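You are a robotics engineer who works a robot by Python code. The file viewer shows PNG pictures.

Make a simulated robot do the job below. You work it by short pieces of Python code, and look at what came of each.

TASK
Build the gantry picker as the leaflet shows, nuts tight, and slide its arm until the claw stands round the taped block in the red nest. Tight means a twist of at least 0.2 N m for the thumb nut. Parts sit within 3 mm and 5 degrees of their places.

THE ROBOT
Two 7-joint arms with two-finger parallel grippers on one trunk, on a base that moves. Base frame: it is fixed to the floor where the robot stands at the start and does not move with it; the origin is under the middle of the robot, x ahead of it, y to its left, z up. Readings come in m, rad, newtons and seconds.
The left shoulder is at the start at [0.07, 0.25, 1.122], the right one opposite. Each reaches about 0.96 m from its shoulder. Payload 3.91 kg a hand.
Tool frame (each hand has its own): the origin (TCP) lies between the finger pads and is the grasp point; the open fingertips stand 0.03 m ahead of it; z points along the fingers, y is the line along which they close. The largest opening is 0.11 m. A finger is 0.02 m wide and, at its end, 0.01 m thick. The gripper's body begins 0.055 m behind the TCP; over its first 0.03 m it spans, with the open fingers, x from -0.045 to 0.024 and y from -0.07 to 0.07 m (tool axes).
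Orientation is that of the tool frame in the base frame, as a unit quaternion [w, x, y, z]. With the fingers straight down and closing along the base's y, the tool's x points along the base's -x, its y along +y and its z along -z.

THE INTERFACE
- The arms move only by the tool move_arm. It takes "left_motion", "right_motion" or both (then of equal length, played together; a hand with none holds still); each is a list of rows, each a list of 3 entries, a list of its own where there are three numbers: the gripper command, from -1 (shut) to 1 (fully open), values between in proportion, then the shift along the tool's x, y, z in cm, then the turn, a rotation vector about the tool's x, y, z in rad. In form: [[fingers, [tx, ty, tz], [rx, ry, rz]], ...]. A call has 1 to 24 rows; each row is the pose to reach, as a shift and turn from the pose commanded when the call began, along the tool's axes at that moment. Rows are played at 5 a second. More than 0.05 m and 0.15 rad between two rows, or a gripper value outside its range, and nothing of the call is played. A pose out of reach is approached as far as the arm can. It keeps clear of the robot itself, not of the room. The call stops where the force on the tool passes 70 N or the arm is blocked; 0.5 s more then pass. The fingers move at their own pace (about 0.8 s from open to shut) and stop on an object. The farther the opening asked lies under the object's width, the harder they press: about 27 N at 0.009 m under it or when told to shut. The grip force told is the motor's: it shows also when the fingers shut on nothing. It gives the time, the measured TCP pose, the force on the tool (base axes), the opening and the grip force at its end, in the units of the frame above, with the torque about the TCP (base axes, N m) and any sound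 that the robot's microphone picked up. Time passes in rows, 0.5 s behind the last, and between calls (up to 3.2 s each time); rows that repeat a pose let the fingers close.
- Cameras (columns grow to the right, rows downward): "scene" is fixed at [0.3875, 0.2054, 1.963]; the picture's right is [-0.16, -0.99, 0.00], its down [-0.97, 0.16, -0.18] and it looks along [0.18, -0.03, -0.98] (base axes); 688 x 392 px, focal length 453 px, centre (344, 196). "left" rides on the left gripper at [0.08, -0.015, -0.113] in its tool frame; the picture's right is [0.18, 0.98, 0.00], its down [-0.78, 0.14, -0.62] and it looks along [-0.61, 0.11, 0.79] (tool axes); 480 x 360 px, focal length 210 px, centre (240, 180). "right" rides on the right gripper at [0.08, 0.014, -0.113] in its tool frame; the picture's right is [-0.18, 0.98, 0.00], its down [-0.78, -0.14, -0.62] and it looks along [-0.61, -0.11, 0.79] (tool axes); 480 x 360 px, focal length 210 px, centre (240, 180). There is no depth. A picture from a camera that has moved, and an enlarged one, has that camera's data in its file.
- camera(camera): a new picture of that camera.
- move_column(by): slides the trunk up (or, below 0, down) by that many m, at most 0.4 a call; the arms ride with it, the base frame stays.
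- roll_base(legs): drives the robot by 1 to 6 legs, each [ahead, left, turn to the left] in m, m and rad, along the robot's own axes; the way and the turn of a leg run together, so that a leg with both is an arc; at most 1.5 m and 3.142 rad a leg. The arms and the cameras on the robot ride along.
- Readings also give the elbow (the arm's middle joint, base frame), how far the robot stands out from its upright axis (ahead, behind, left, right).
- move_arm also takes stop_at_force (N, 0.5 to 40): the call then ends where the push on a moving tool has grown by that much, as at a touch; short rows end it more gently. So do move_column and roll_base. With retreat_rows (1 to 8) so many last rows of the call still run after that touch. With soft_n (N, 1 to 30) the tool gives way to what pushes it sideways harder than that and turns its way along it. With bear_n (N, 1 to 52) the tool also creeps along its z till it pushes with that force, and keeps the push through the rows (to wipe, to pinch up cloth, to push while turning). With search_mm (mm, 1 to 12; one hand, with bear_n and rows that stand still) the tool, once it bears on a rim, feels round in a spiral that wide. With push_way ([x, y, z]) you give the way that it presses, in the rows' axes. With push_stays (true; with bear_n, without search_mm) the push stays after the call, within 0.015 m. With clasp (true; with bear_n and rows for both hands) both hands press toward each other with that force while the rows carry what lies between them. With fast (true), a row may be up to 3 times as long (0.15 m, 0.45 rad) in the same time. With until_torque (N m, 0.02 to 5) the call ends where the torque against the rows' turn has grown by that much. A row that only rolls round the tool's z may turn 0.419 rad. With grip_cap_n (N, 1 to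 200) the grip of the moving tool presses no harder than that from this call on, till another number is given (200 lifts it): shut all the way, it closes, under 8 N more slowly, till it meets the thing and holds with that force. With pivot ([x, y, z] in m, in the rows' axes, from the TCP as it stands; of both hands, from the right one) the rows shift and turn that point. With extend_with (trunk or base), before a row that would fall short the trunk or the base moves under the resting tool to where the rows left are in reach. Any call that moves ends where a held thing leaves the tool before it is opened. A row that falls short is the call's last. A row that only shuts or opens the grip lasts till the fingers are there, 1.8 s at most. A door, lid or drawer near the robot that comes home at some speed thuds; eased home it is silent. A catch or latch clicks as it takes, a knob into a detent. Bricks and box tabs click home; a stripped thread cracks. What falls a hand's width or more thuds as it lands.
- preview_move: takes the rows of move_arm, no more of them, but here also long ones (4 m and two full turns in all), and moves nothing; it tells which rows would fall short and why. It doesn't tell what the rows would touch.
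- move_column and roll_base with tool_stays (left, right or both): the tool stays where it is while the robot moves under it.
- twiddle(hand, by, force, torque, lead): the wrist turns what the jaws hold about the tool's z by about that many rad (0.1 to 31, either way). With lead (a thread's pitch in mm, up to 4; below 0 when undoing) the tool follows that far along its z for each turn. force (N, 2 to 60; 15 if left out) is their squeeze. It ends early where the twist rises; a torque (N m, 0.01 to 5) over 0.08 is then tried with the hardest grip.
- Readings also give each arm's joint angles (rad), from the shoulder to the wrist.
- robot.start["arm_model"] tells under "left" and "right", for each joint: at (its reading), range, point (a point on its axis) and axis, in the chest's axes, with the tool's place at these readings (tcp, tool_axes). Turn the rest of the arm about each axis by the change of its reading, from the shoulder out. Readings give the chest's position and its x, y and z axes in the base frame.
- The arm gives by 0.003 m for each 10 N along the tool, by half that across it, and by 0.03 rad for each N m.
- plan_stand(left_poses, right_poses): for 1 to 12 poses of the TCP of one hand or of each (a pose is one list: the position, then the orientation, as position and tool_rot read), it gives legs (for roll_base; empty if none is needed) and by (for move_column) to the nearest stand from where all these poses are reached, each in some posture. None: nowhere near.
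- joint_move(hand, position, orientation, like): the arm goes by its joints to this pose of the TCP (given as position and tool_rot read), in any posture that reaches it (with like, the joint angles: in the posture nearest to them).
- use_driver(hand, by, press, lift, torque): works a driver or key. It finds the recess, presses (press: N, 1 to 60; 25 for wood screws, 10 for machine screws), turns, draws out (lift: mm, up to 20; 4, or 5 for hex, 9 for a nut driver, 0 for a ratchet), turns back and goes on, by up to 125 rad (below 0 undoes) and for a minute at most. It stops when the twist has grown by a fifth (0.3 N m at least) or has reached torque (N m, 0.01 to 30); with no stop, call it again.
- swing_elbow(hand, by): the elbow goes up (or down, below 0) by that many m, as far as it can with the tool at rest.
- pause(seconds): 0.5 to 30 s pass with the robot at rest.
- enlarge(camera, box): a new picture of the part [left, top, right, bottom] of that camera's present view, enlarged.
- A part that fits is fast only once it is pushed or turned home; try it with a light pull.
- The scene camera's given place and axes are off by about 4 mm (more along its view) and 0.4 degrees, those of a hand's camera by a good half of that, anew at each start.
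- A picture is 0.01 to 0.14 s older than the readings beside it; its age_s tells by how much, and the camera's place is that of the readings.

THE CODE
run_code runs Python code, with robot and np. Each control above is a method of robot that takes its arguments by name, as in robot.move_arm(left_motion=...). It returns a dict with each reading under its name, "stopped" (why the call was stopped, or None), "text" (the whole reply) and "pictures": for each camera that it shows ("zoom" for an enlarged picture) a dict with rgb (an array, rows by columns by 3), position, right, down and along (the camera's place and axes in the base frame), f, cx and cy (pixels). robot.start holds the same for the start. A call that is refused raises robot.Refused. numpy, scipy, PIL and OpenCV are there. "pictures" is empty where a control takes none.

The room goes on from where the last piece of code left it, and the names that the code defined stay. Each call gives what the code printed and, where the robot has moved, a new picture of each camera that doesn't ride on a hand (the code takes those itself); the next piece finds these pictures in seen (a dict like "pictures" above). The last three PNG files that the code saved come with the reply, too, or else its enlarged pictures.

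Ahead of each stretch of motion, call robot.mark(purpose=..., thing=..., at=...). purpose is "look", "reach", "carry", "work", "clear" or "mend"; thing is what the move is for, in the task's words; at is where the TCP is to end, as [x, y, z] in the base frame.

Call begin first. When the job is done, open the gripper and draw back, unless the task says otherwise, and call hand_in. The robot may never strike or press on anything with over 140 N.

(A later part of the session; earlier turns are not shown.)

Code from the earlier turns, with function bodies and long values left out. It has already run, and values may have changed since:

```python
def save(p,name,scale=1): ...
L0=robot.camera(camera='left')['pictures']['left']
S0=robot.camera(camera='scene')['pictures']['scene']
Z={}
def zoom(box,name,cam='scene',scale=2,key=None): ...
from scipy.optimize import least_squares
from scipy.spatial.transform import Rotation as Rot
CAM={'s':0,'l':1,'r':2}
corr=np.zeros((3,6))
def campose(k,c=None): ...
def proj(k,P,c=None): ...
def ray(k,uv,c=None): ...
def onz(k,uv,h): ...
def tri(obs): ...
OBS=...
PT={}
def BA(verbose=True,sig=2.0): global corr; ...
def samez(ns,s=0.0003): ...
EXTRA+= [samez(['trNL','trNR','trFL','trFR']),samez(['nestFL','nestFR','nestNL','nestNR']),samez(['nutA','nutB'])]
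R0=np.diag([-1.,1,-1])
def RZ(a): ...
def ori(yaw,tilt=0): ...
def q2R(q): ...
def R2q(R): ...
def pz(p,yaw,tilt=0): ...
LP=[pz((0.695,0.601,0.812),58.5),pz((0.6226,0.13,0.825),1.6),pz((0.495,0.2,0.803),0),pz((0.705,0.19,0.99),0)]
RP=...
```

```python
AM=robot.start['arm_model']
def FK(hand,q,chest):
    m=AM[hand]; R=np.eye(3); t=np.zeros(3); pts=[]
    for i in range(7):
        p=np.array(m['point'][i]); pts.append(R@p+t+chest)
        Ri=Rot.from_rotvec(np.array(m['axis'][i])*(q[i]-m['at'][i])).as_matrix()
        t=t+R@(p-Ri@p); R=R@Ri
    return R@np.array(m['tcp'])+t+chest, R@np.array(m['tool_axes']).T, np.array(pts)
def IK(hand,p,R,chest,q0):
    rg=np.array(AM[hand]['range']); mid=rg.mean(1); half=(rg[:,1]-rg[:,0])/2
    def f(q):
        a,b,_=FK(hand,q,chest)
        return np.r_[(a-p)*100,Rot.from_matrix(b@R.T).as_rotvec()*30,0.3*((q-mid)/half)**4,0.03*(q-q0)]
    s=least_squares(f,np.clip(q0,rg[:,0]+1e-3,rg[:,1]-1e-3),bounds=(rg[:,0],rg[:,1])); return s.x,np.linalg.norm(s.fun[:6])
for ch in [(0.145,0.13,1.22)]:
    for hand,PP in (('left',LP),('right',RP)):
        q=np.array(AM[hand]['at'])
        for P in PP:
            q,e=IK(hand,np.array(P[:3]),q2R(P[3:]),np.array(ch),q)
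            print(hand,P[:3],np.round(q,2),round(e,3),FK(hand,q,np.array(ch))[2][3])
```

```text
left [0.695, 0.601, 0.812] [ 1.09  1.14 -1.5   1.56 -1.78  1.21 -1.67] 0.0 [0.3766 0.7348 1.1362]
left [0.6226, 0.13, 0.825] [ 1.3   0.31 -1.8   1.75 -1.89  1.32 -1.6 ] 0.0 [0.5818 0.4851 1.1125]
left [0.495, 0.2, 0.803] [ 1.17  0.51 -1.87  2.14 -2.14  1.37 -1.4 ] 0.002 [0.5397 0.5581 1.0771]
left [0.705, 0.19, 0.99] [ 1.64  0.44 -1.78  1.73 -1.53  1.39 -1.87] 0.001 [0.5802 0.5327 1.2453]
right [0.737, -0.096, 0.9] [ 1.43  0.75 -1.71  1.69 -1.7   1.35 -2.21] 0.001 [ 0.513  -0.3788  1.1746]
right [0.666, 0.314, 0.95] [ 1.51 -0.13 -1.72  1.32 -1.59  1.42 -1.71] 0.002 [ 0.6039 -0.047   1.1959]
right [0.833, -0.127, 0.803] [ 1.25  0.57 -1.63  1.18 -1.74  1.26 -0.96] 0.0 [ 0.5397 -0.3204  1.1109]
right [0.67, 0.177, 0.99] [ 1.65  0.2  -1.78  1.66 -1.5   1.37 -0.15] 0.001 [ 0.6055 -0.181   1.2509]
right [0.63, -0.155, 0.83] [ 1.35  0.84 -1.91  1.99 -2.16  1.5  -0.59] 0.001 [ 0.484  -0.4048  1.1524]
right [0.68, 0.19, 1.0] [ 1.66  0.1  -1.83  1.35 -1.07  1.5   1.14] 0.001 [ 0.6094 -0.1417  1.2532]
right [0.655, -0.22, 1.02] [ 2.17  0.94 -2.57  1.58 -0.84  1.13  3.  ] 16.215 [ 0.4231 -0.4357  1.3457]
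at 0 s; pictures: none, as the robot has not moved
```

```python
LAST=robot.start
def show(r,hands=('left','right')):
    global LAST
    if 'left_position' in r: LAST=r
    skip=('chest axes','stands out','trunk travel')
    other=[h for h in ('left','right') if h not in hands]
    print('\n'.join(l for l in r['text'].split('\n') if not l.startswith(skip) and not any(l.startswith(o+'_') for o in other)))
robot.mark(purpose='reach',thing='taped block',at=[0.722,0.387,1.168])
r=robot.move_column(by=0.10,tool_stays='both'); show(r)
r=robot.roll_base(legs=[[0.14,0.13,0.0]]); show(r)
def full(cam,key,name=None,scale=2):
    r=robot.camera(camera=cam); z=r['pictures'][cam]; z['scale']=scale; Z[key]=z
    if name: save(z,name,scale)
    return r
rr=full('left','l1','a.png'); print(rr['text']); full('right','r1','b.png')
for k in ('l1','r1'): print({a:b for a,b in Z[k].items() if a!='rgb'})
```

```text
time_s: 2.1
left_position: [0.5836, 0.2579, 1.1689]
left_tool_rot: [-0.001, -0.001, 1.0, 0.0]
left_force: [0.7, 0.0, -0.1]
left_ft_torque: [0.0, -0.02, -0.02]
left_gripper_width: 0.11
left_grip_force: 0.0
left_joint angles: [1.665, 0.826, -1.333, 1.74, -1.454, 1.861, -2.203]
left_elbow: [0.3559, 0.5313, 1.2539]
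right_position: [0.436, -0.2464, 1.1295]
right_tool_rot: [-0.002, 0.0, 1.0, 0.0]
right_force: [-0.6, -0.4, 0.5]
right_ft_torque: [0.01, -0.01, 0.01]
right_gripper_width: 0.1098
right_grip_force: 0.2
right_joint angles: [1.497, 0.997, -1.171, 2.231, -1.391, 1.861, -1.89]
right_elbow: [0.3018, -0.5735, 1.2115]
robot x, y, heading: [0.0008, 0.001, -0.001]
chest position: [0.0047, -0.0014, 1.2204]
time_s: 4.3
left_position: [0.7223, 0.3868, 1.1699]
left_tool_rot: [0.0, -0.002, 1.0, 0.0]
left_force: [0.4, 0.1, 0.3]
left_ft_torque: [0.02, 0.01, -0.02]
left_gripper_width: 0.11
left_grip_force: 0.2
left_joint angles: [1.667, 0.826, -1.333, 1.74, -1.452, 1.861, -2.203]
left_elbow: [0.4931, 0.662, 1.2529]
right_position: [0.575, -0.1169, 1.1298]
right_tool_rot: [-0.002, -0.001, 1.0, 0.0]
right_force: [0.0, -0.1, 0.3]
right_ft_torque: [0.02, -0.02, -0.01]
right_gripper_width: 0.1098
right_grip_force: 0.1
right_joint angles: [1.499, 0.998, -1.169, 2.232, -1.389, 1.862, -1.888]
right_elbow: [0.4442, -0.4468, 1.2124]
robot x, y, heading: [0.139, 0.1269, 0.0]
chest position: [0.1438, 0.1309, 1.2202]
taken
{'position': array([0.6419, 0.3734, 1.2839]), 'right': array([-0.1791,  0.9839,  0.0002]), 'down': array([0.7754, 0.1411, 0.6156]), 'along': array([ 0.6056,  0.1104, -0.7881]), 'f': 209.5, 'cx': 240.0, 'cy': 180.0, 'age_s': 0.039, 'scale': 2}
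{'position': array([ 0.4952, -0.1011,  1.2435]), 'right': array([0.178 , 0.984 , 0.0005]), 'down': array([ 0.7769, -0.1408,  0.6137]), 'along': array([ 0.604 , -0.1089, -0.7896]), 'f': 209.5, 'cx': 240.0, 'cy': 180.0, 'age_s': 0.028, 'scale': 2}
at 4 s; pictures: scene, a.png, b.png
```

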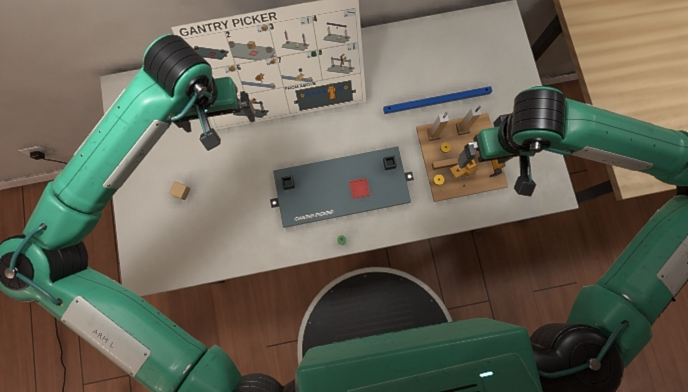

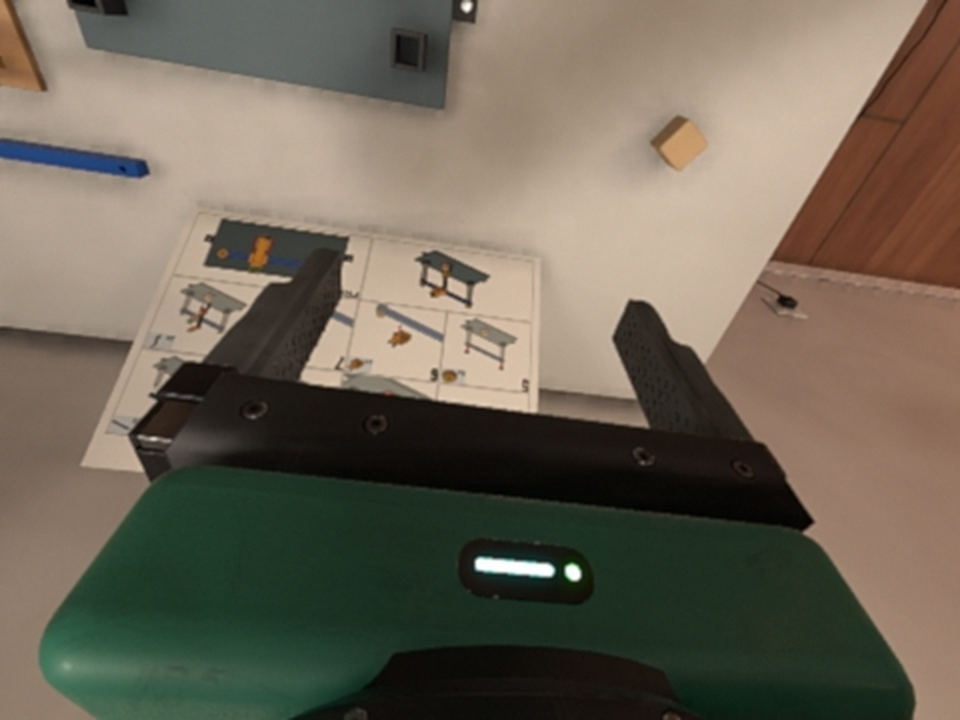

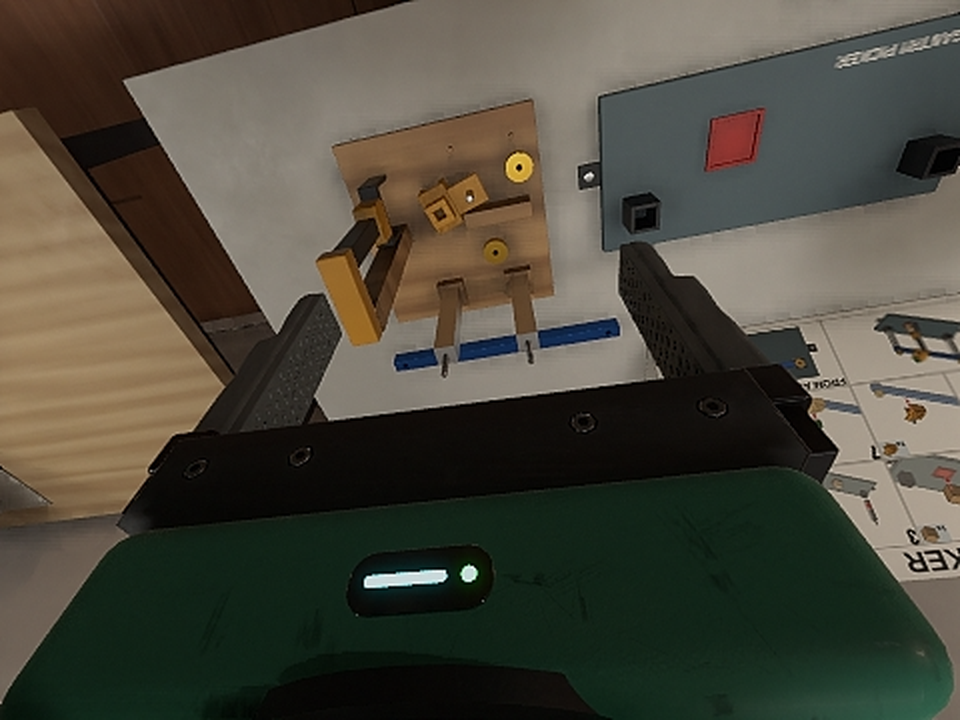

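```python
zoom([200,125,280,195],'a.png',cam='right',key='r1_posts',scale=2.5)
zoom([130,80,250,180],'b.png',cam='right',key='r1_arm',scale=2.5)
zoom([280,45,390,127],'c.png',cam='right',key='r1_plate',scale=2.5)
```

```text
at 4 s; pictures: a.png, b.png, c.png
```

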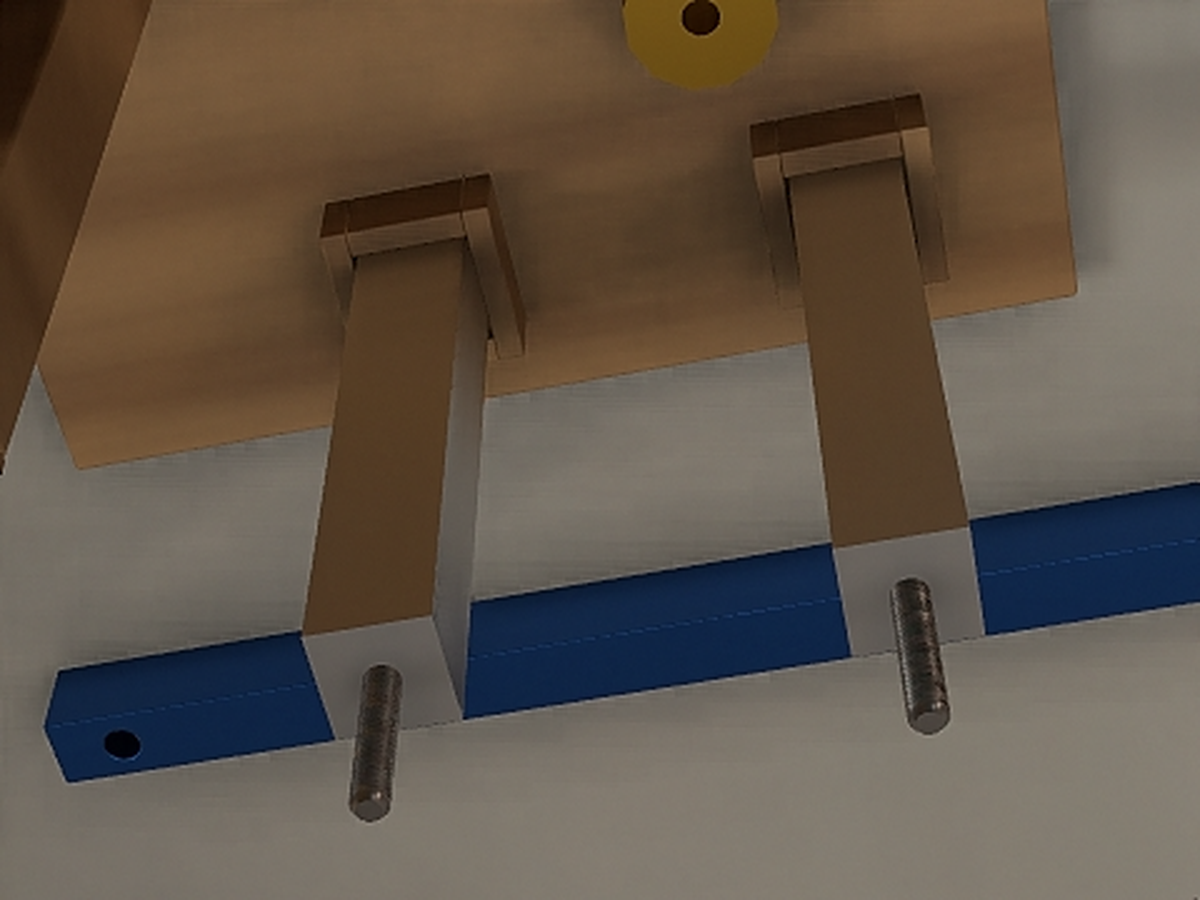

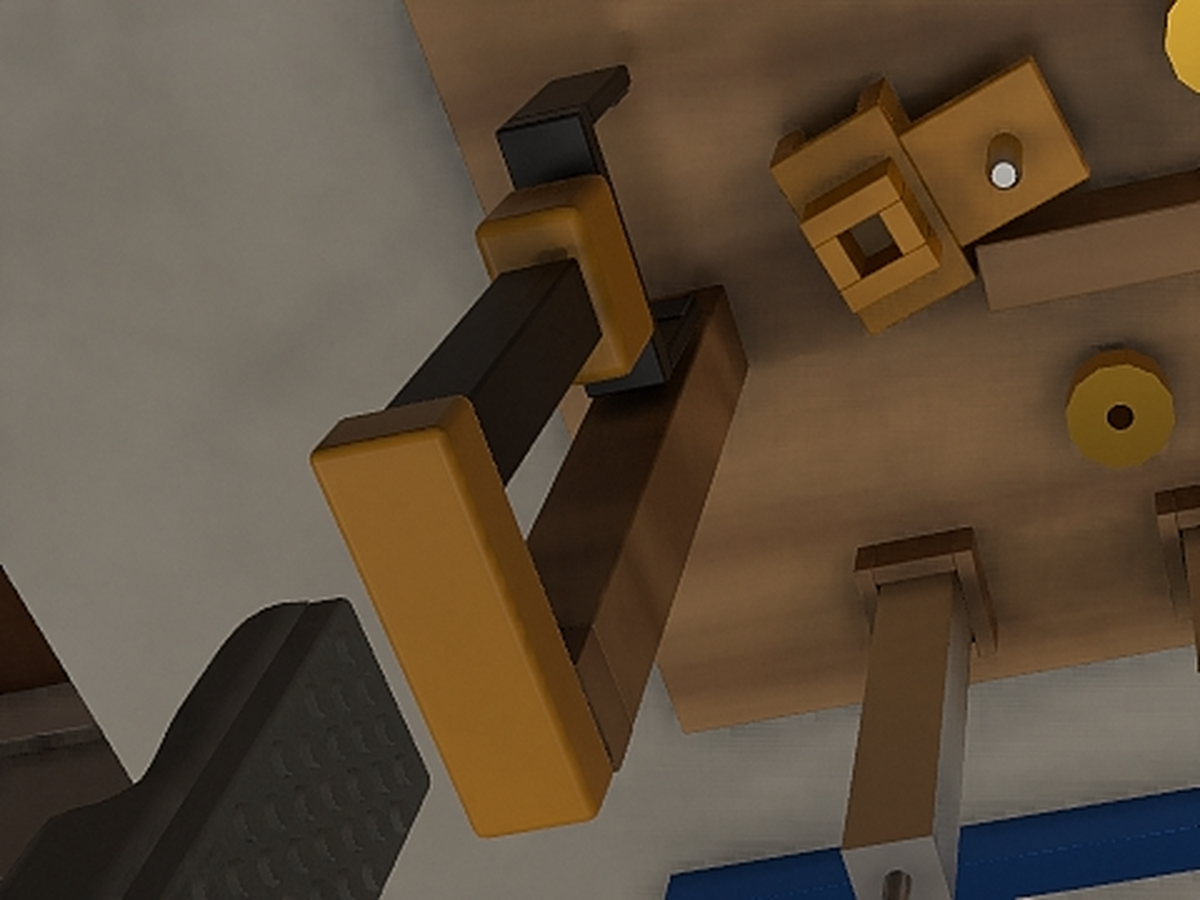

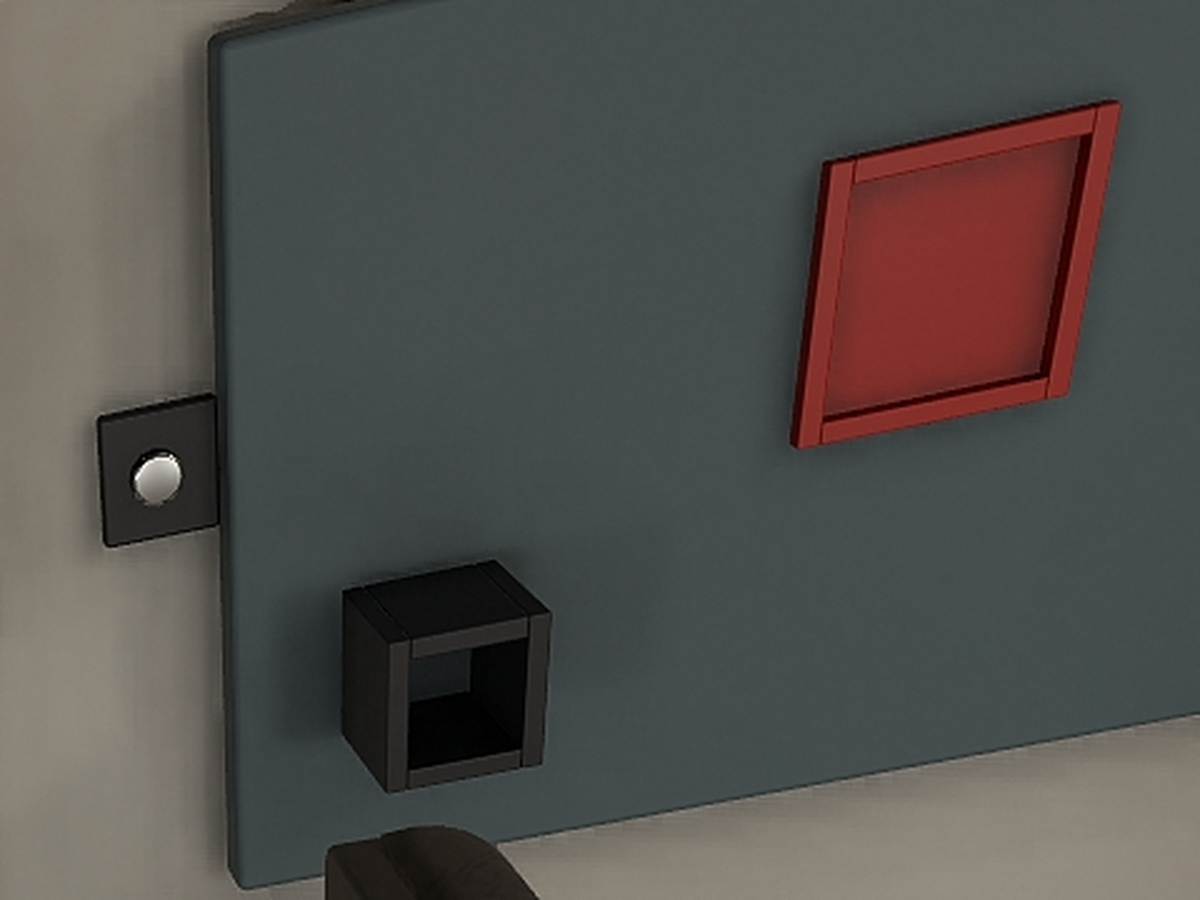

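```python
zoom([255,160,370,225],'a.png',key='s1_sockL')
zoom([170,0,250,60],'b.png',cam='left',key='l1_sockL',scale=2.5)
zoom([300,40,380,100],'c.png',cam='left',key='l1_block',scale=2.5)
```

```text
at 4 s; pictures: a.png, b.png, c.png
```

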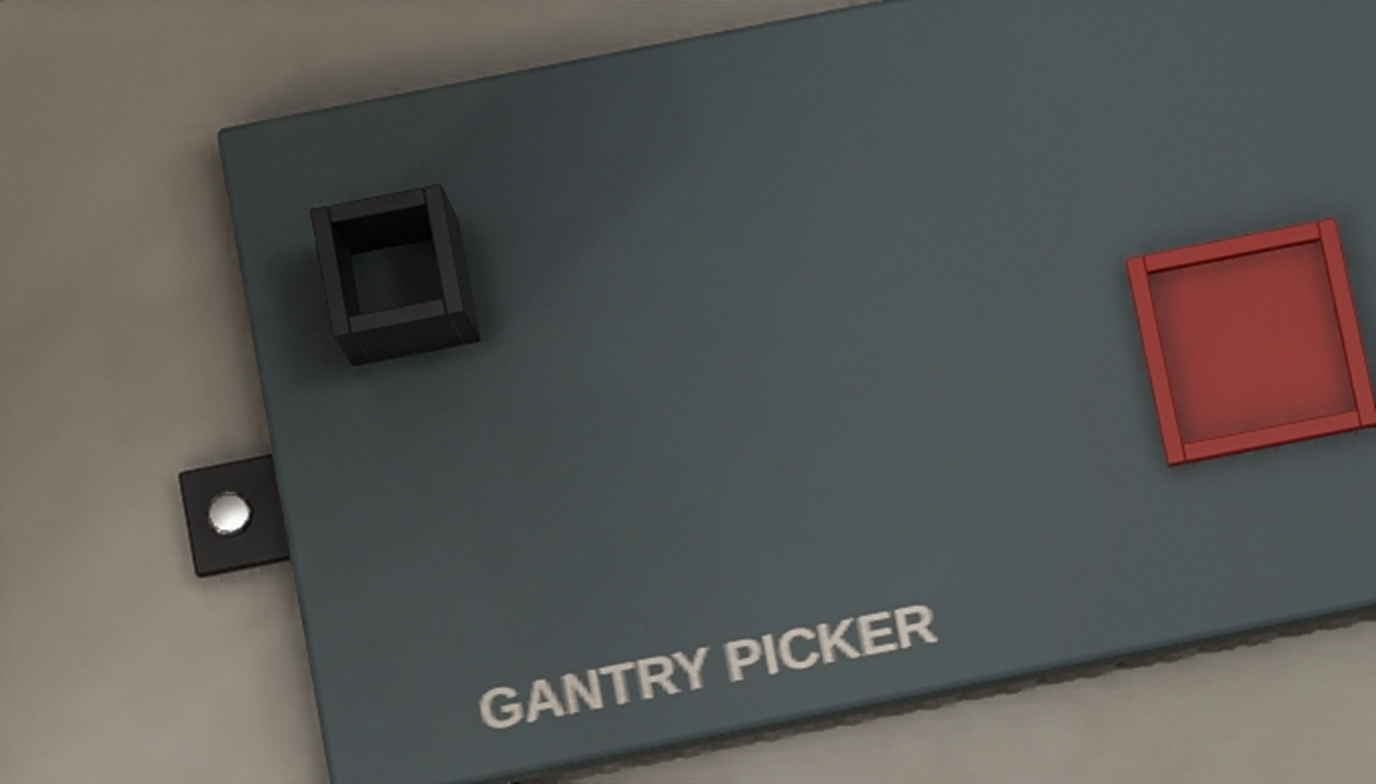

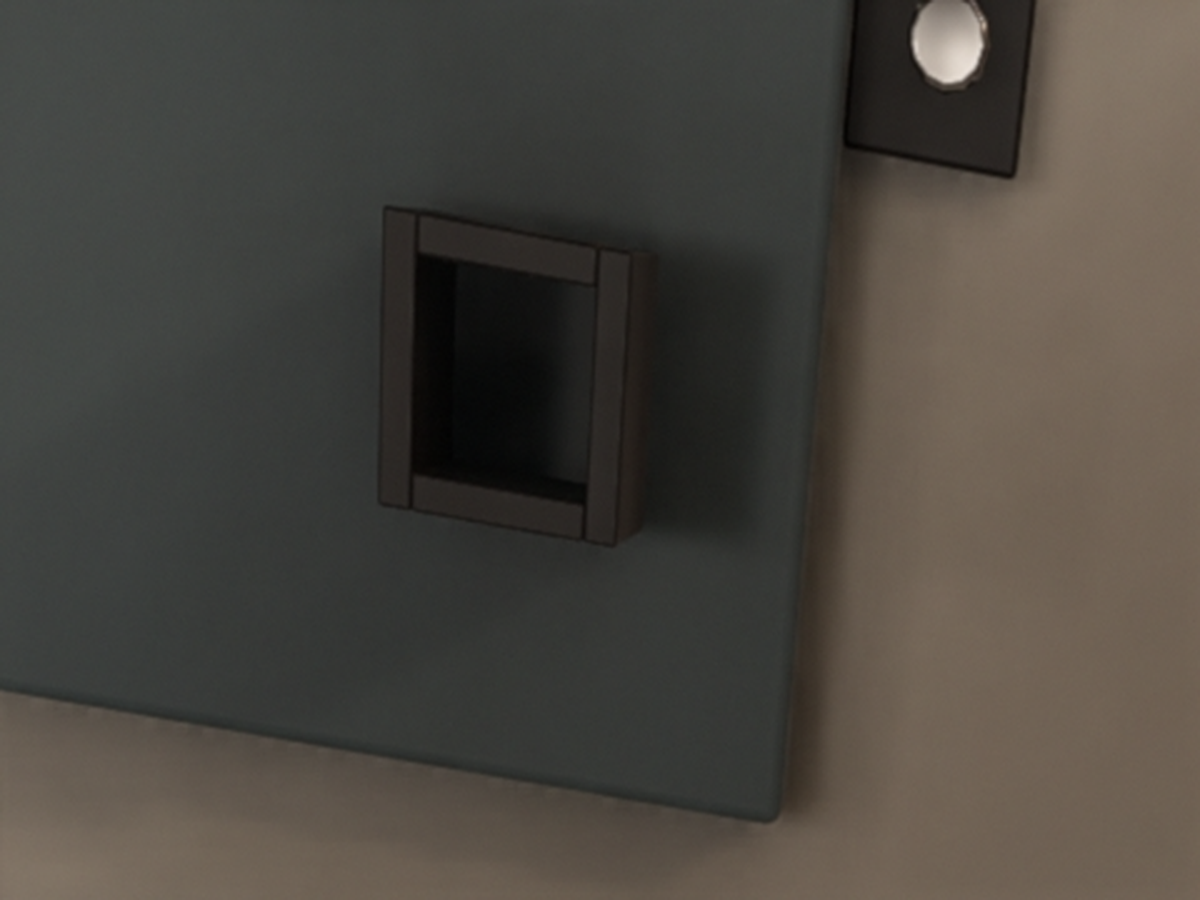

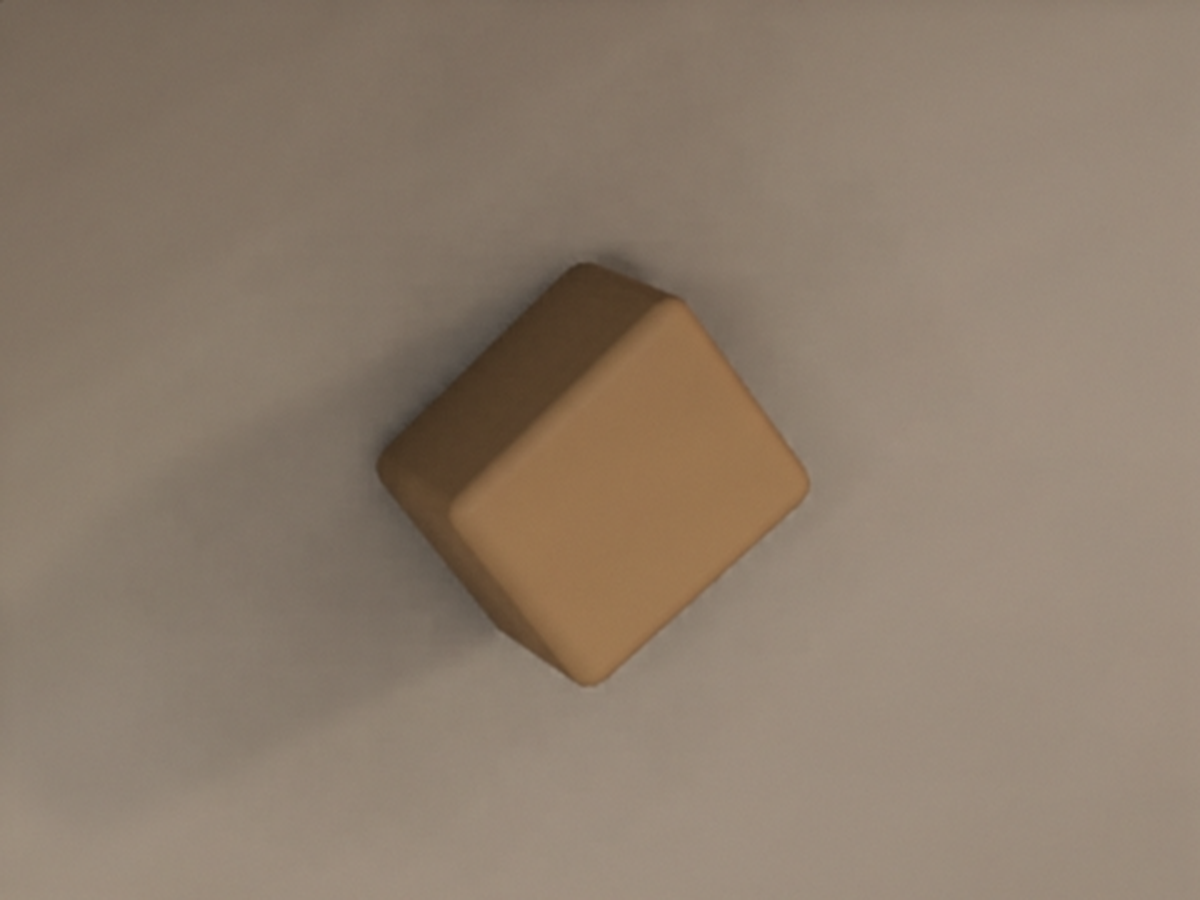

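```python
zoom([195,65,285,135],'a.png',cam='right',key='r1_car',scale=2.5)
zoom([190,120,320,217],'b.png',cam='right',key='r1_beam',scale=2.5)
zoom([0,35,80,95],'c.png',cam='left',key='l1_beam',scale=2.5)
```

```text
at 4 s; pictures: a.png, b.png, c.png
```

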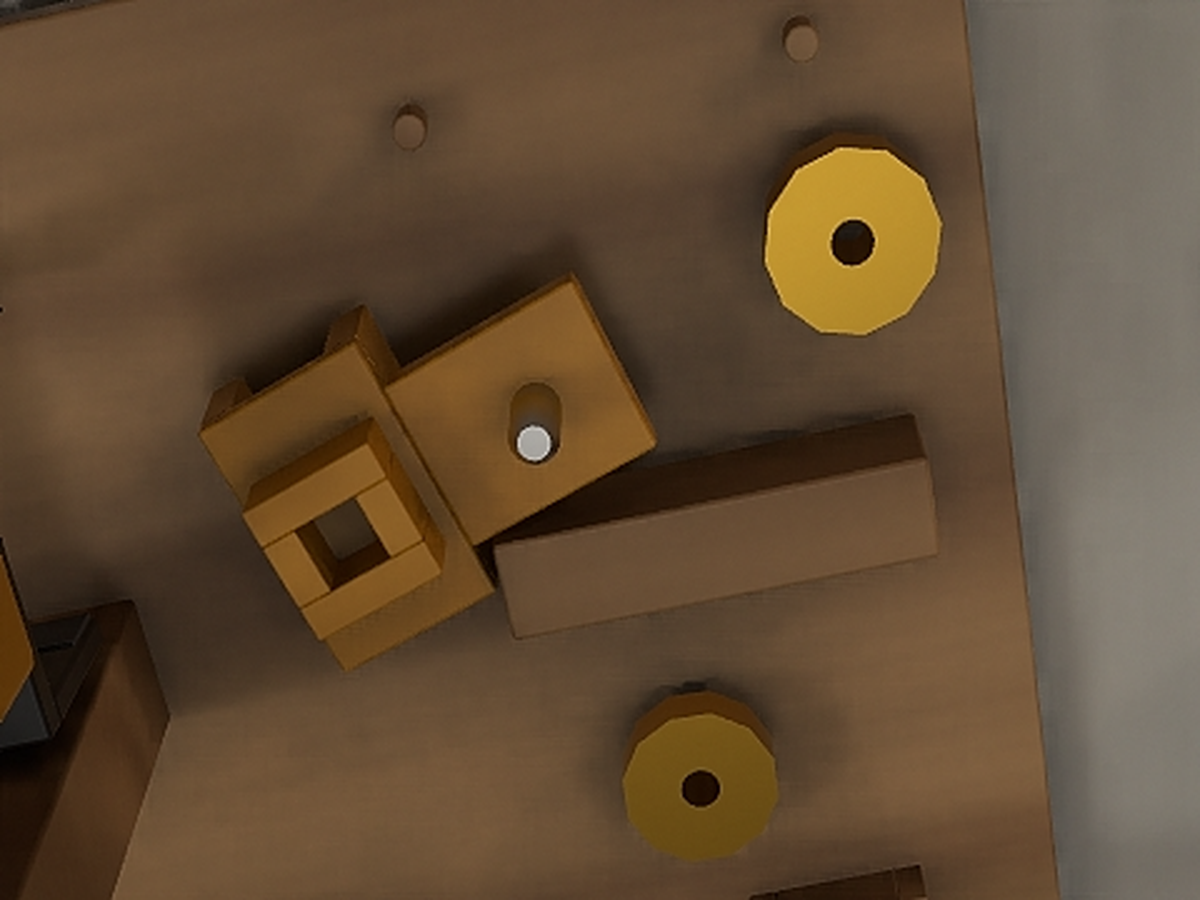

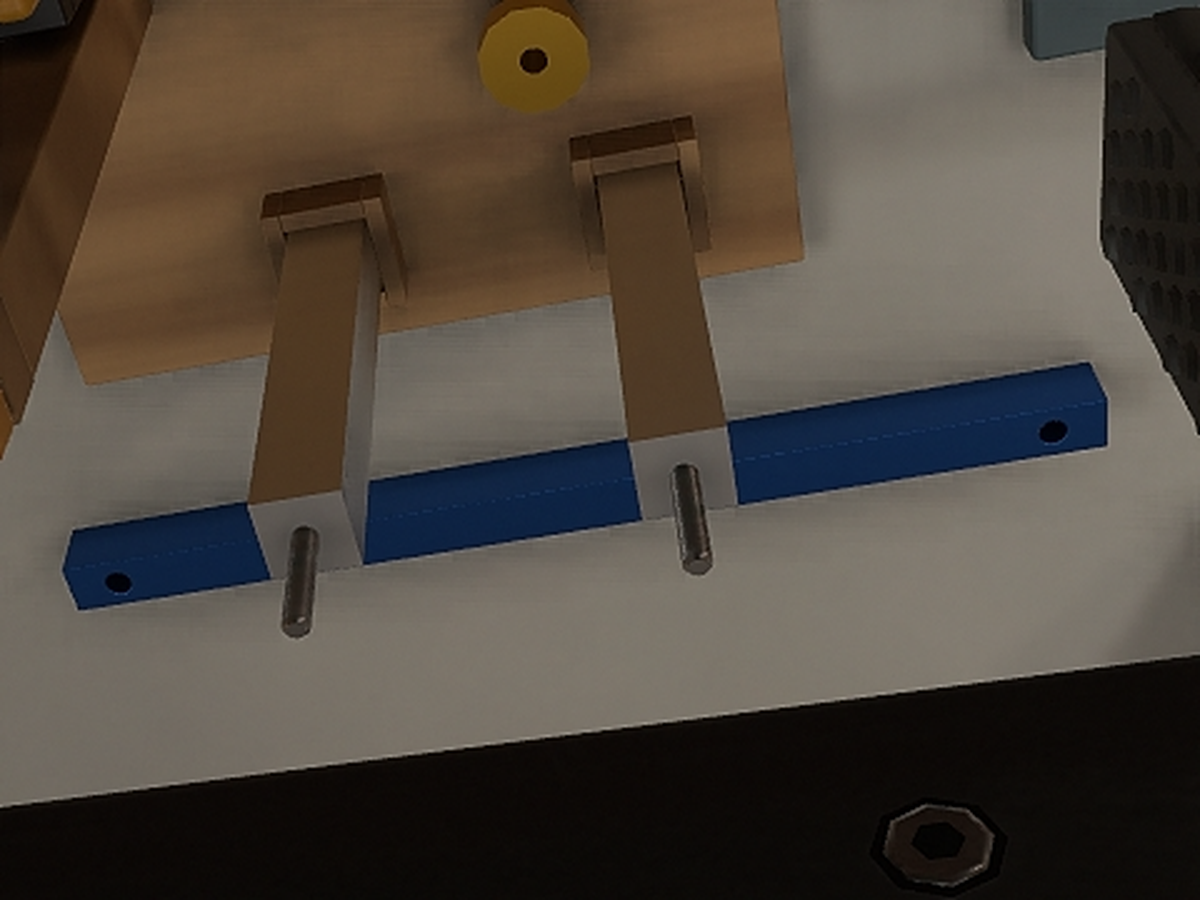

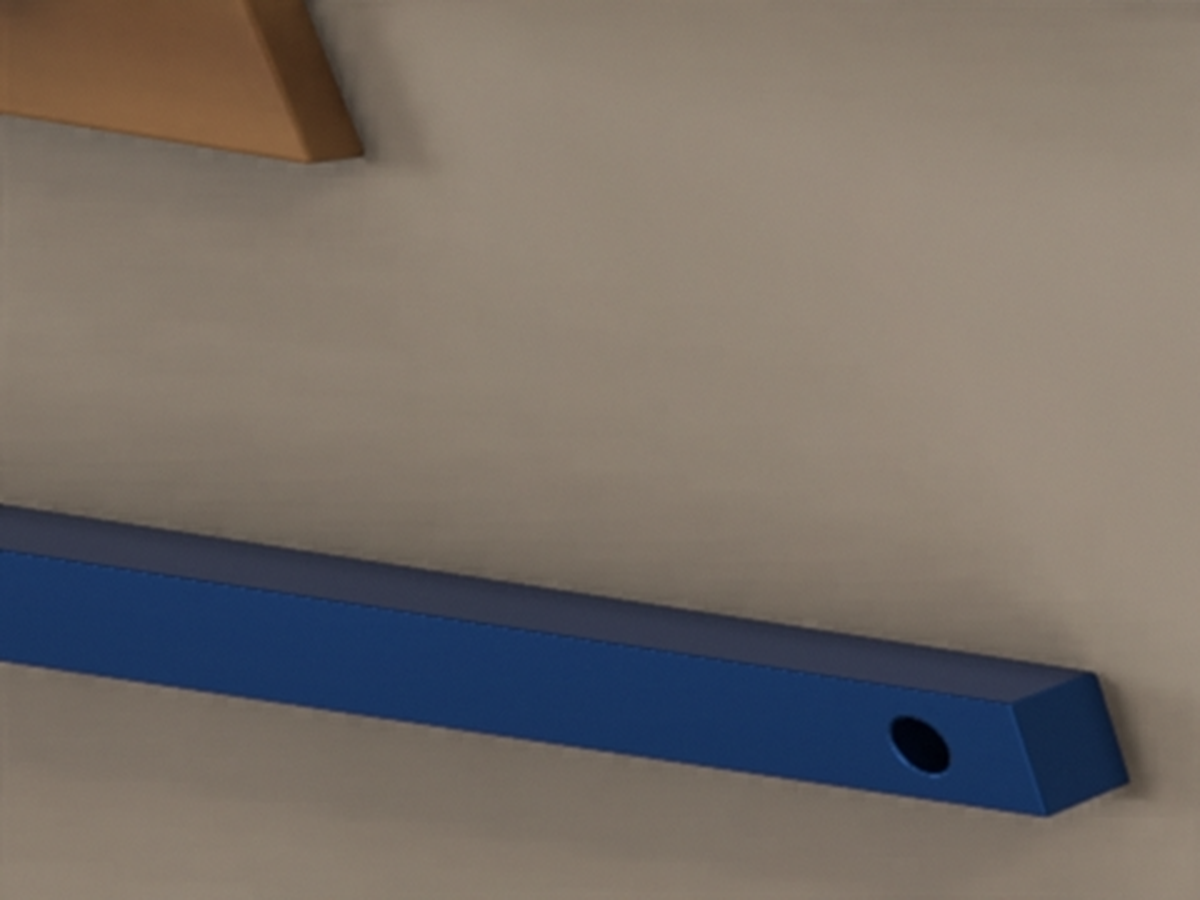

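```python
def add(k,**pts):
    for n,uv in pts.items(): OBS.setdefault(n,{})[k]=uv
add('r1_posts',p1NR=(832,548),p1NL=(969,526),p1FL=(986,634),p1tip=(929,722),p2NR=(302,636),p2NL=(432,615),p2FL=(464,720),p2tip=(370,809),bhR=(122,744),bFR=(68,783),bNR=(45,727),bNRb=(60,671),trFL=(1077,293),trFR=(79,469))
add('s_tray_top',p2NL=(756,193),p2NR=(851,174),p2tip=(835,79))
add('r1_plate',nestNR=(832,163),nestNL=(1122,103),nestFL=(1067,394),nestFR=(799,448),sRNR=(389,644),sRNL=(552,611),sRFL=(542,764),sRFR=(387,793),sRNRb=(342,592),sRNLb=(495,560),screwR=(157,479))
add('s1_sockL',sLFL=(310,210),sLFR=(441,184),sLNR=(463,310),sLNL=(333,336),sLNLb=(353,365),sLNRb=(480,340),screwL=(229,512))
add('l_sockL',sLNR=(566,474),sLNL=(754,502),sLFL=(715,686),sLFR=(531,659),sLNRb=(556,406),sLNLb=(735,433),screwL=(980,283))
add('l1_sockL',sLNR=(385,206),sLNL=(631,251),sLFL=(616,546),sLFR=(379,504),screwL=(947,40))
add('r1_car',nutA=(853,242),nutB=(700,788),cpin=(533,442),peg1=(801,42),peg2=(409,131),cC=(244,514),cD=(366,443),cA=(442,571),cB=(321,639),cE=(657,443),cF=(571,277),cG=(346,671),cH=(200,434),cJ=(357,341))
add('r1_beam',bhL=(1053,431),bFL=(1107,445),bNL=(1107,398))
add('s_beam',bhL=(115,458),bFL=(44,439),bNL=(58,503))
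add('l1_beam',bhL=(919,745),bFL=(1047,816),bNL=(1012,703),trFL=(309,162))
s=BA()
```

```text
nestFL [0.6418 0.1544 0.7933] {'s_plate': [-2.3, 2.1], 'l_sockR': [-1.1, -0.6], 'r_plate': [1.0, -2.0], 'r1_plate': [-1.3, 4.0]}
nestFR [0.643  0.1075 0.7934] {'s_plate': [-0.9, 1.2], 'l_sockR': [0.9, -1.8], 'r_plate': [-0.1, -0.6], 'r1_plate': [-1.0, 3.6]}
nestNR [0.5963 0.106  0.7932] {'s_plate': [-1.2, 1.4], 'l_sockR': [-1.6, -1.2], 'r_plate': [2.8, -1.6], 'r1_plate': [-0.7, 6.2]}
nestNL [0.5949 0.1531 0.7932] {'s_plate': [-1.8, 2.4], 'l_sockR': [-1.6, -0.1], 'r_plate': [2.4, -2.1], 'r1_plate': [-1.4, 3.8]}
sRFL [0.6832 0.0554 0.8218] {'s_plate': [-0.2, 1.6], 'l_sockR': [-0.3, 0.8], 'r_plate': [0.7, -1.3], 'r1_plate': [-0.8, 1.4]}
sRFR [0.6841 0.027  0.8216] {'s_plate': [-0.6, 1.3], 'l_sockR': [-0.0, -0.5], 'r1_plate': [-0.3, 1.6]}
sRNR [0.656  0.0263 0.8207] {'s_plate': [-0.2, 0.5], 'l_sockR': [-0.3, -0.2], 'r_plate': [0.5, -1.9], 'r1_plate': [-0.2, 2.0]}
sRNL [0.655  0.0549 0.8212] {'s_plate': [-0.7, 1.3], 'l_sockR': [-0.3, -0.3], 'r_plate': [1.2, -1.9], 'r1_plate': [-1.1, 3.2]}
sRNLb [0.6549 0.0548 0.7902] {'s_plate': [-0.0, 1.0], 'l_sockR': [-0.1, -0.4], 'r_plate': [0.4, -1.2], 'r1_plate': [-0.1, 2.4]}
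sRNRb [0.6559 0.0262 0.7897] {'s_plate': [-0.8, -0.2], 'l_sockR': [-0.7, -0.1], 'r_plate': [0.1, -1.7], 'r1_plate': [-0.0, 1.0]}
screwR [ 0.6307 -0.0074  0.7835] {'s_plate': [0.6, 0.7], 'l_sockR': [0.2, -0.2], 'r_plate': [-0.2, -0.3], 'r1_plate': [0.6, 1.1]}
nutA [ 0.6043 -0.0783  0.8024] {'s_tray_bot': [0.6, 1.1], 'l_tray': [-0.6, 0.8], 'r1_car': [0.7, 0.2]}
nutB [ 0.6874 -0.1144  0.8025] {'s_tray_bot': [1.5, -0.0], 'l_tray': [0.8, 0.8], 'r_tray': [0.7, -1.7], 'r1_car': [-0.3, 0.3]}
cpin [ 0.6182 -0.1303  0.8262] {'s_tray_bot': [1.4, 0.2], 'l_tray': [-0.1, 1.0], 'r_tray': [0.5, -1.7], 'r1_car': [0.4, 0.3]}
peg1 [ 0.5772 -0.0824  0.7945] {'s_tray_bot': [1.6, -0.2], 'l_tray': [0.6, -0.3], 'r1_car': [0.6, 0.1]}
peg2 [ 0.579  -0.1426  0.7949] {'s_tray_bot': [2.5, -0.5], 'l_tray': [0.1, 1.7], 'r_tray': [2.3, -3.1], 'r1_car': [-0.5, 0.0]}
cA [ 0.6359 -0.1482  0.8231] {'s_tray_bot': [-0.6, -0.8], 'l_tray': [-0.1, -0.5], 'r1_car': [-0.2, -0.1]}
cB [ 0.6431 -0.1692  0.8237] {'s_tray_bot': [0.1, 0.6], 'l_tray': [0.1, 0.1], 'r1_car': [-0.0, 0.4]}
cC [ 0.6222 -0.1768  0.8227] {'s_tray_bot': [0.5, 1.4], 'l_tray': [-0.2, 2.9], 'r_tray': [2.4, -2.3], 'r1_car': [-1.8, 0.3]}
cD [ 0.6149 -0.1556  0.8229] {'s_tray_bot': [2.0, -0.1], 'l_tray': [-0.2, 2.1], 'r_tray': [1.5, -2.8], 'r1_car': [-0.1, -0.1]}
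cE [ 0.6267 -0.1125  0.8091] {'s_tray_bot': [-0.0, -1.6], 'l_tray': [-0.6, 0.7], 'r_tray': [1.3, -4.7], 'r1_car': [-0.5, 0.4]}
cF [ 0.6006 -0.1214  0.8081] {'s_tray_bot': [0.8, -0.5], 'l_tray': [-0.2, 0.2], 'r_tray': [0.7, -2.9], 'r1_car': [0.2, 1.0]}
cG [ 0.654  -0.1687  0.8095] {'s_tray_bot': [-0.7, 0.2], 'l_tray': [-0.4, 0.8], 'r_tray': [-0.2, -0.2], 'r1_car': [-0.2, -0.4]}
cH [ 0.6128 -0.1825  0.8093] {'s_tray_bot': [-0.5, -0.5], 'l_tray': [-1.1, 2.6], 'r_tray': [-0.4, -1.4], 'r1_car': [0.2, -1.4]}
cJ [ 0.6037 -0.1554  0.8088] {'l_tray': [-1.2, 3.5], 'r_tray': [0.4, -3.6], 'r1_car': [-0.0, -0.5]}
p1FL [ 0.741  -0.083   0.9178] {'s_tray_top': [-1.0, 0.3], 'l_posts': [-0.2, -0.1], 'r1_posts': [-0.5, 0.3]}
p1NL [ 0.7214 -0.0838  0.9171] {'s_tray_top': [-0.0, 0.5], 'l_posts': [-0.0, 0.6], 'r1_posts': [-0.2, -0.1]}
p1NR [ 0.7221 -0.1039  0.9167] {'s_tray_top': [-0.2, 0.8], 'l_posts': [-0.1, 1.1], 'r1_posts': [-0.4, -0.3]}
p1tip [ 0.7319 -0.0937  0.9478] {'s_tray_top': [0.2, 0.4], 'l_posts': [-0.1, 1.1], 'r1_posts': [-0.1, -0.6]}
p2FL [ 0.743  -0.1631  0.9181] {'s_tray_top': [-0.1, 0.7], 'l_posts': [-0.3, 2.2], 'r1_posts': [-0.3, -1.1]}
bhR [ 0.8283 -0.2584  0.799 ] {'s_beam': [0.0, 1.3], 'l_posts': [0.4, 0.8], 'r1_posts': [-0.6, 0.6]}
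bFR [ 0.8364 -0.2729  0.7989] {'s_beam': [-1.2, 1.1], 'l_posts': [-0.0, 1.7], 'r1_posts': [-1.6, -0.1]}
bNR [ 0.8214 -0.2734  0.7984] {'s_beam': [-1.4, 0.6], 'l_posts': [-0.0, 0.3], 'r1_posts': [-1.4, 0.5]}
bNRb [ 0.821  -0.273   0.7798] {'s_beam': [-2.2, 0.0], 'l_posts': [-0.2, -0.5], 'r1_posts': [-1.6, 0.7]}
green [0.4935 0.1992 0.7975] {'s_green': [-0.3, 0.4], 'l_plate': [-0.7, 0.3]}
blka [0.7164 0.6008 0.8143] {'s_block': [-0.0, 0.2], 'l_block': [-0.1, 0.1]}
blkb [0.6983 0.5717 0.8133] {'s_block': [-0.2, 0.9], 'l_block': [-0.3, 0.5]}
blkc [0.6677 0.5889 0.8142] {'s_block': [0.1, -1.5], 'l_block': [0.5, -0.9]}
blkd [0.6872 0.6208 0.8114] {'s_block': [-0.0, 0.2], 'l_block': [-0.1, 0.1]}
trNL [ 0.5519 -0.0574  0.7874] {'s_tray_bot': [1.5, -2.3], 'l_tray': [-2.8, 1.8], 'r_tray': [7.9, -4.2]}
trNR [ 0.5578 -0.2577  0.7877] {'s_tray_bot': [1.3, -2.2], 'r_tray': [1.4, -2.3]}
trFL [ 0.7616 -0.0525  0.788 ] {'s_tray_top': [0.3, -2.0], 'l_posts': [-0.9, 2.1], 'r_tray': [-0.1, -0.6], 'r1_posts': [-2.4, 2.2], 'l1_beam': [3.9, -6.2]}
trFR [ 0.767  -0.2515  0.7877] {'s_tray_top': [-1.4, -0.6], 'r_tray': [0.5, -0.9], 'r1_posts': [-1.6, 0.1]}
p2NR [ 0.7241 -0.184   0.917 ] {'r1_posts': [0.1, -0.1], 's_tray_top': [0.2, -0.1]}
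p2NL [ 0.7232 -0.1639  0.9177] {'r1_posts': [-0.1, 0.1], 's_tray_top': [-0.1, 0.1]}
p2tip [ 0.7339 -0.1738  0.9479] {'r1_posts': [0.0, -0.0], 's_tray_top': [0.0, -0.0]}
sLFL [0.6771 0.3265 0.8214] {'s1_sockL': [0.4, -2.3], 'l_sockL': [-3.5, 1.3], 'l1_sockL': [3.6, -2.1]}
sLFR [0.6778 0.2978 0.8214] {'s1_sockL': [0.4, -2.0], 'l_sockL': [-3.9, 1.7], 'l1_sockL': [3.9, -2.4]}
sLNR [0.6492 0.2972 0.822 ] {'s1_sockL': [0.7, -1.2], 'l_sockL': [-3.1, 1.7], 'l1_sockL': [3.2, -1.7]}
sLNL [0.6484 0.3255 0.8218] {'s1_sockL': [0.8, -1.2], 'l_sockL': [-2.3, 1.2], 'l1_sockL': [2.6, -1.4]}
sLNLb [0.6478 0.3256 0.792 ] {'s1_sockL': [-0.1, 0.1], 'l_sockL': [-0.1, 0.1]}
sLNRb [0.6483 0.2972 0.793 ] {'s1_sockL': [-0.6, 0.3], 'l_sockL': [-0.5, 0.1]}
screwL [0.6219 0.358  0.7835] {'s1_sockL': [1.0, -1.5], 'l_sockL': [-3.9, 1.3], 'l1_sockL': [4.6, -1.6]}
bhL [0.8221 0.0114 0.7997] {'r1_beam': [-0.0, 5.1], 's_beam': [0.4, -1.7], 'l1_beam': [1.1, -3.1]}
bFL [0.8294 0.0263 0.7994] {'r1_beam': [-0.1, 4.3], 's_beam': [0.2, -1.7], 'l1_beam': [1.0, -3.0]}
bNL [0.814  0.0259 0.799 ] {'r1_beam': [-0.1, 4.9], 's_beam': [0.4, -1.4], 'l1_beam': [1.1, -2.8]}
[[ 0.0017 -0.0012  0.0035 -0.0002 -0.0053  0.0077]
 [ 0.0002  0.0008 -0.003   0.0025 -0.0029  0.0037]
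 [ 0.0003 -0.0008  0.0007 -0.0012  0.0084 -0.0044]] cost 104.02462558968408
at 4 s; pictures: none, as the robot has not moved
```

```python
from scipy.sparse import lil_matrix
VC={}   # per view corrections, base axes
OLD=set()
def vid(k): return None if k[0]=='s' else (k[0],)+tuple(np.round(Z[k]['position'],4))
OLD={vid('l_tray'),vid('r_tray')}
ODO=np.zeros(3)
def campose(k,st=None):
    c,vc,odo=(corr,VC,ODO) if st is None else st
    z=Z[k]; d=c[CAM[k[0]]]
    if 'R' not in z:
        u,_,vt=np.linalg.svd(np.array([z['right'],z['down'],z['along']]).T); z['R']=u@vt; z['vid']=vid(k)
    R=z['R']; p=np.array(z['position'])+R@d[:3]; R=R@Rot.from_rotvec(d[3:]).as_matrix()
    v=z['vid']
    if v in vc: p=p+vc[v][:3]; R=Rot.from_rotvec(vc[v][3:]).as_matrix()@R
    if v in OLD:
        Q=Rot.from_rotvec([0,0,odo[2]]).as_matrix(); p=Q@p+[odo[0],odo[1],0]; R=Q@R
    return p,R
def BA(verbose=False,sig=1.5,vp=0.0006,vr=0.001,op=0.002,names_show=None):
    global corr,ODO
    names=[n for n in OBS if len(OBS[n])>=2]
    byk={}
    for i,n in enumerate(names):
        for k,uv in OBS[n].items(): byk.setdefault(k,[]).append((i,uv))
    views=sorted({vid(k) for k in byk if vid(k)}); nv=len(views)
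    x0=np.concatenate([corr.ravel(),ODO]+[VC.get(v,np.zeros(6)) for v in views]+[tri(OBS[n]) for n in names])
    pri=np.array([[.003,.003,.006,.005,.005,.005],[.0017,.0017,.003,.003,.003,.003],[.0017,.0017,.003,.003,.003,.003]])
    o=21+6*nv
    idx={k:([i for i,_ in l],np.array([uv for _,uv in l],float)) for k,l in byk.items()}
    def res(x):
        c=x[:18].reshape(3,6); V=x[21:o].reshape(-1,6); P=x[o:].reshape(-1,3); st=(c,dict(zip(views,V)),x[18:21])
        out=[(c/pri).ravel(),x[18:21]/op,(V/([vp]*3+[vr]*3)).ravel()]
        for k,(ii,uv) in idx.items(): out.append(((proj(k,P[ii],st)-uv)/sig).ravel())
        Pd=dict(zip(names,P))
        for f in EXTRA: out.append(np.atleast_1d(f(Pd,st)).ravel())
        return np.concatenate(out)
    s=least_squares(res,x0,x_scale=1e-3,loss='soft_l1',f_scale=2,max_nfev=30)
    corr=s.x[:18].reshape(3,6); ODO=s.x[18:21]
    for v,d in zip(views,s.x[21:o].reshape(-1,6)): VC[v]=d
    sd=np.sqrt(np.diag(np.linalg.inv(s.jac.T@s.jac)))
    for n,P,e in zip(names,s.x[o:].reshape(-1,3),sd[o:].reshape(-1,3)):
        PT[n]=P
        if verbose or (names_show and n in names_show): print(n,P,np.round(e*1e3,1),{k:np.round(proj(k,P)-uv,1).tolist() for k,uv in OBS[n].items()})
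    print('mount',corr*1e3,'odo',ODO*1e3,'cost',s.cost,sep='\n')
    for v in views: print(v[0],np.array(v[1:]),np.round(VC[v]*1e3,2))
    return s
for kw in (dict(vp=1e-5,vr=2e-5,op=0.003),dict(vp=0.0006,vr=0.001,op=1e-5),dict()):
    print(kw); s=BA(names_show=['nestFL','blka','sLFL'],**kw)
```

```text
{'vp': 1e-05, 'vr': 2e-05, 'op': 0.003}
nestFL [0.6432 0.155  0.7907] [2.  1.5 3.3] {'s_plate': [-2.2, 1.6], 'l_sockR': [-1.2, -0.3], 'r_plate': [1.2, -3.0], 'r1_plate': [-1.2, 5.0]}
blka [0.7185 0.6033 0.813 ] [2.4 2.6 3.5] {'s_block': [-0.0, 0.0], 'l_block': [-0.0, 0.0]}
sLFL [0.6781 0.3278 0.821 ] [2.  1.7 3.2] {'s1_sockL': [0.4, -1.5], 'l_sockL': [-2.6, 1.1], 'l1_sockL': [2.8, -1.6]}
mount
[[ 1.8848 -0.8016  0.386   0.645  -6.2429  9.1594]
 [ 0.7923  1.3825 -2.5446  1.6939 -1.0155  3.479 ]
 [-0.2922 -1.1225  1.3254 -1.5699  8.0506 -3.1653]]
odo
[-0.8094  1.2459 -2.6569]
cost
156.38956515845368
l [0.5022 0.2429 1.2828] [ 0.01 -0.    0.   -0.01 -0.01  0.  ]
l [0.6419 0.3734 1.2839] [-0.01  0.   -0.    0.01  0.01 -0.  ]
r [ 0.3567 -0.2323  1.242 ] [-0.01  0.   -0.    0.01  0.01  0.01]
r [ 0.4952 -0.1011  1.2435] [ 0.01 -0.    0.   -0.01 -0.01 -0.01]
{'vp': 0.0006, 'vr': 0.001, 'op': 1e-05}
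nestFL [0.6428 0.1532 0.7914] [2.  1.6 2.7] {'s_plate': [-1.2, 0.3], 'l_sockR': [-1.4, 0.6], 'r_plate': [-0.0, -0.9], 'r1_plate': [0.1, 0.1]}
blka [0.7161 0.6004 0.8133] [2.3 2.4 3.2] {'s_block': [-0.1, 0.3], 'l_block': [-0.1, 0.2]}
sLFL [0.677  0.3261 0.8204] [2.  1.7 2.7] {'s1_sockL': [-0.2, -0.8], 'l_sockL': [-0.2, -0.2], 'l1_sockL': [0.2, -0.2]}
mount
[[ 0.4248 -0.1981  2.895   1.0322 -3.528   6.0929]
 [-0.9001  0.4367 -2.2792  3.0832 -0.5151  2.5493]
 [ 1.0174 -0.6337  0.8203 -1.0119  3.4543 -4.0846]]
odo
[-0.0001 -0.0001 -0.0001]
cost
39.9257245047035
l [0.5022 0.2429 1.2828] [ 0.23 -0.39  0.26 -0.56 -0.12 -0.23]
l [0.6419 0.3734 1.2839] [-0.22  0.27 -0.16  0.62  0.46 -0.01]
r [ 0.3567 -0.2323  1.242 ] [-0.59  0.14  0.51  0.11  0.5   0.25]
r [ 0.4952 -0.1011  1.2435] [ 0.56 -0.02 -0.61 -0.1  -0.63  0.25]
{}
nestFL [0.6433 0.1531 0.7892] [2.  1.6 3.3] {'s_plate': [-1.2, 0.3], 'l_sockR': [-1.4, 0.6], 'r_plate': [0.0, -0.9], 'r1_plate': [0.1, 0.1]}
blka [0.7169 0.6018 0.8117] [2.4 2.7 3.5] {'s_block': [-0.1, 0.3], 'l_block': [-0.1, 0.2]}
sLFL [0.6775 0.3266 0.8187] [2.1 1.7 3.2] {'s1_sockL': [-0.3, -0.8], 'l_sockL': [-0.1, -0.3], 'l1_sockL': [0.1, -0.2]}
mount
[[ 0.2477  0.1658  0.7303  1.2712 -3.4025  6.4194]
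 [-0.3623  0.744  -1.6158  2.9776 -0.2017  2.5066]
 [ 0.3233 -0.7483  1.2885 -1.0217  3.085  -4.0991]]
odo
[-0.9523 -0.3374 -0.7019]
cost
39.129072393260074
l [0.5022 0.2429 1.2828] [ 0.34 -0.23  0.29 -0.47 -0.25 -0.04]
l [0.6419 0.3734 1.2839] [-0.3   0.19 -0.18  0.56  0.59 -0.18]
r [ 0.3567 -0.2323  1.242 ] [-0.44  0.19  0.53  0.1   0.37  0.48]
r [ 0.4952 -0.1011  1.2435] [ 0.4  -0.15 -0.66 -0.11 -0.49  0.01]
at 4 s; pictures: none, as the robot has not moved
```

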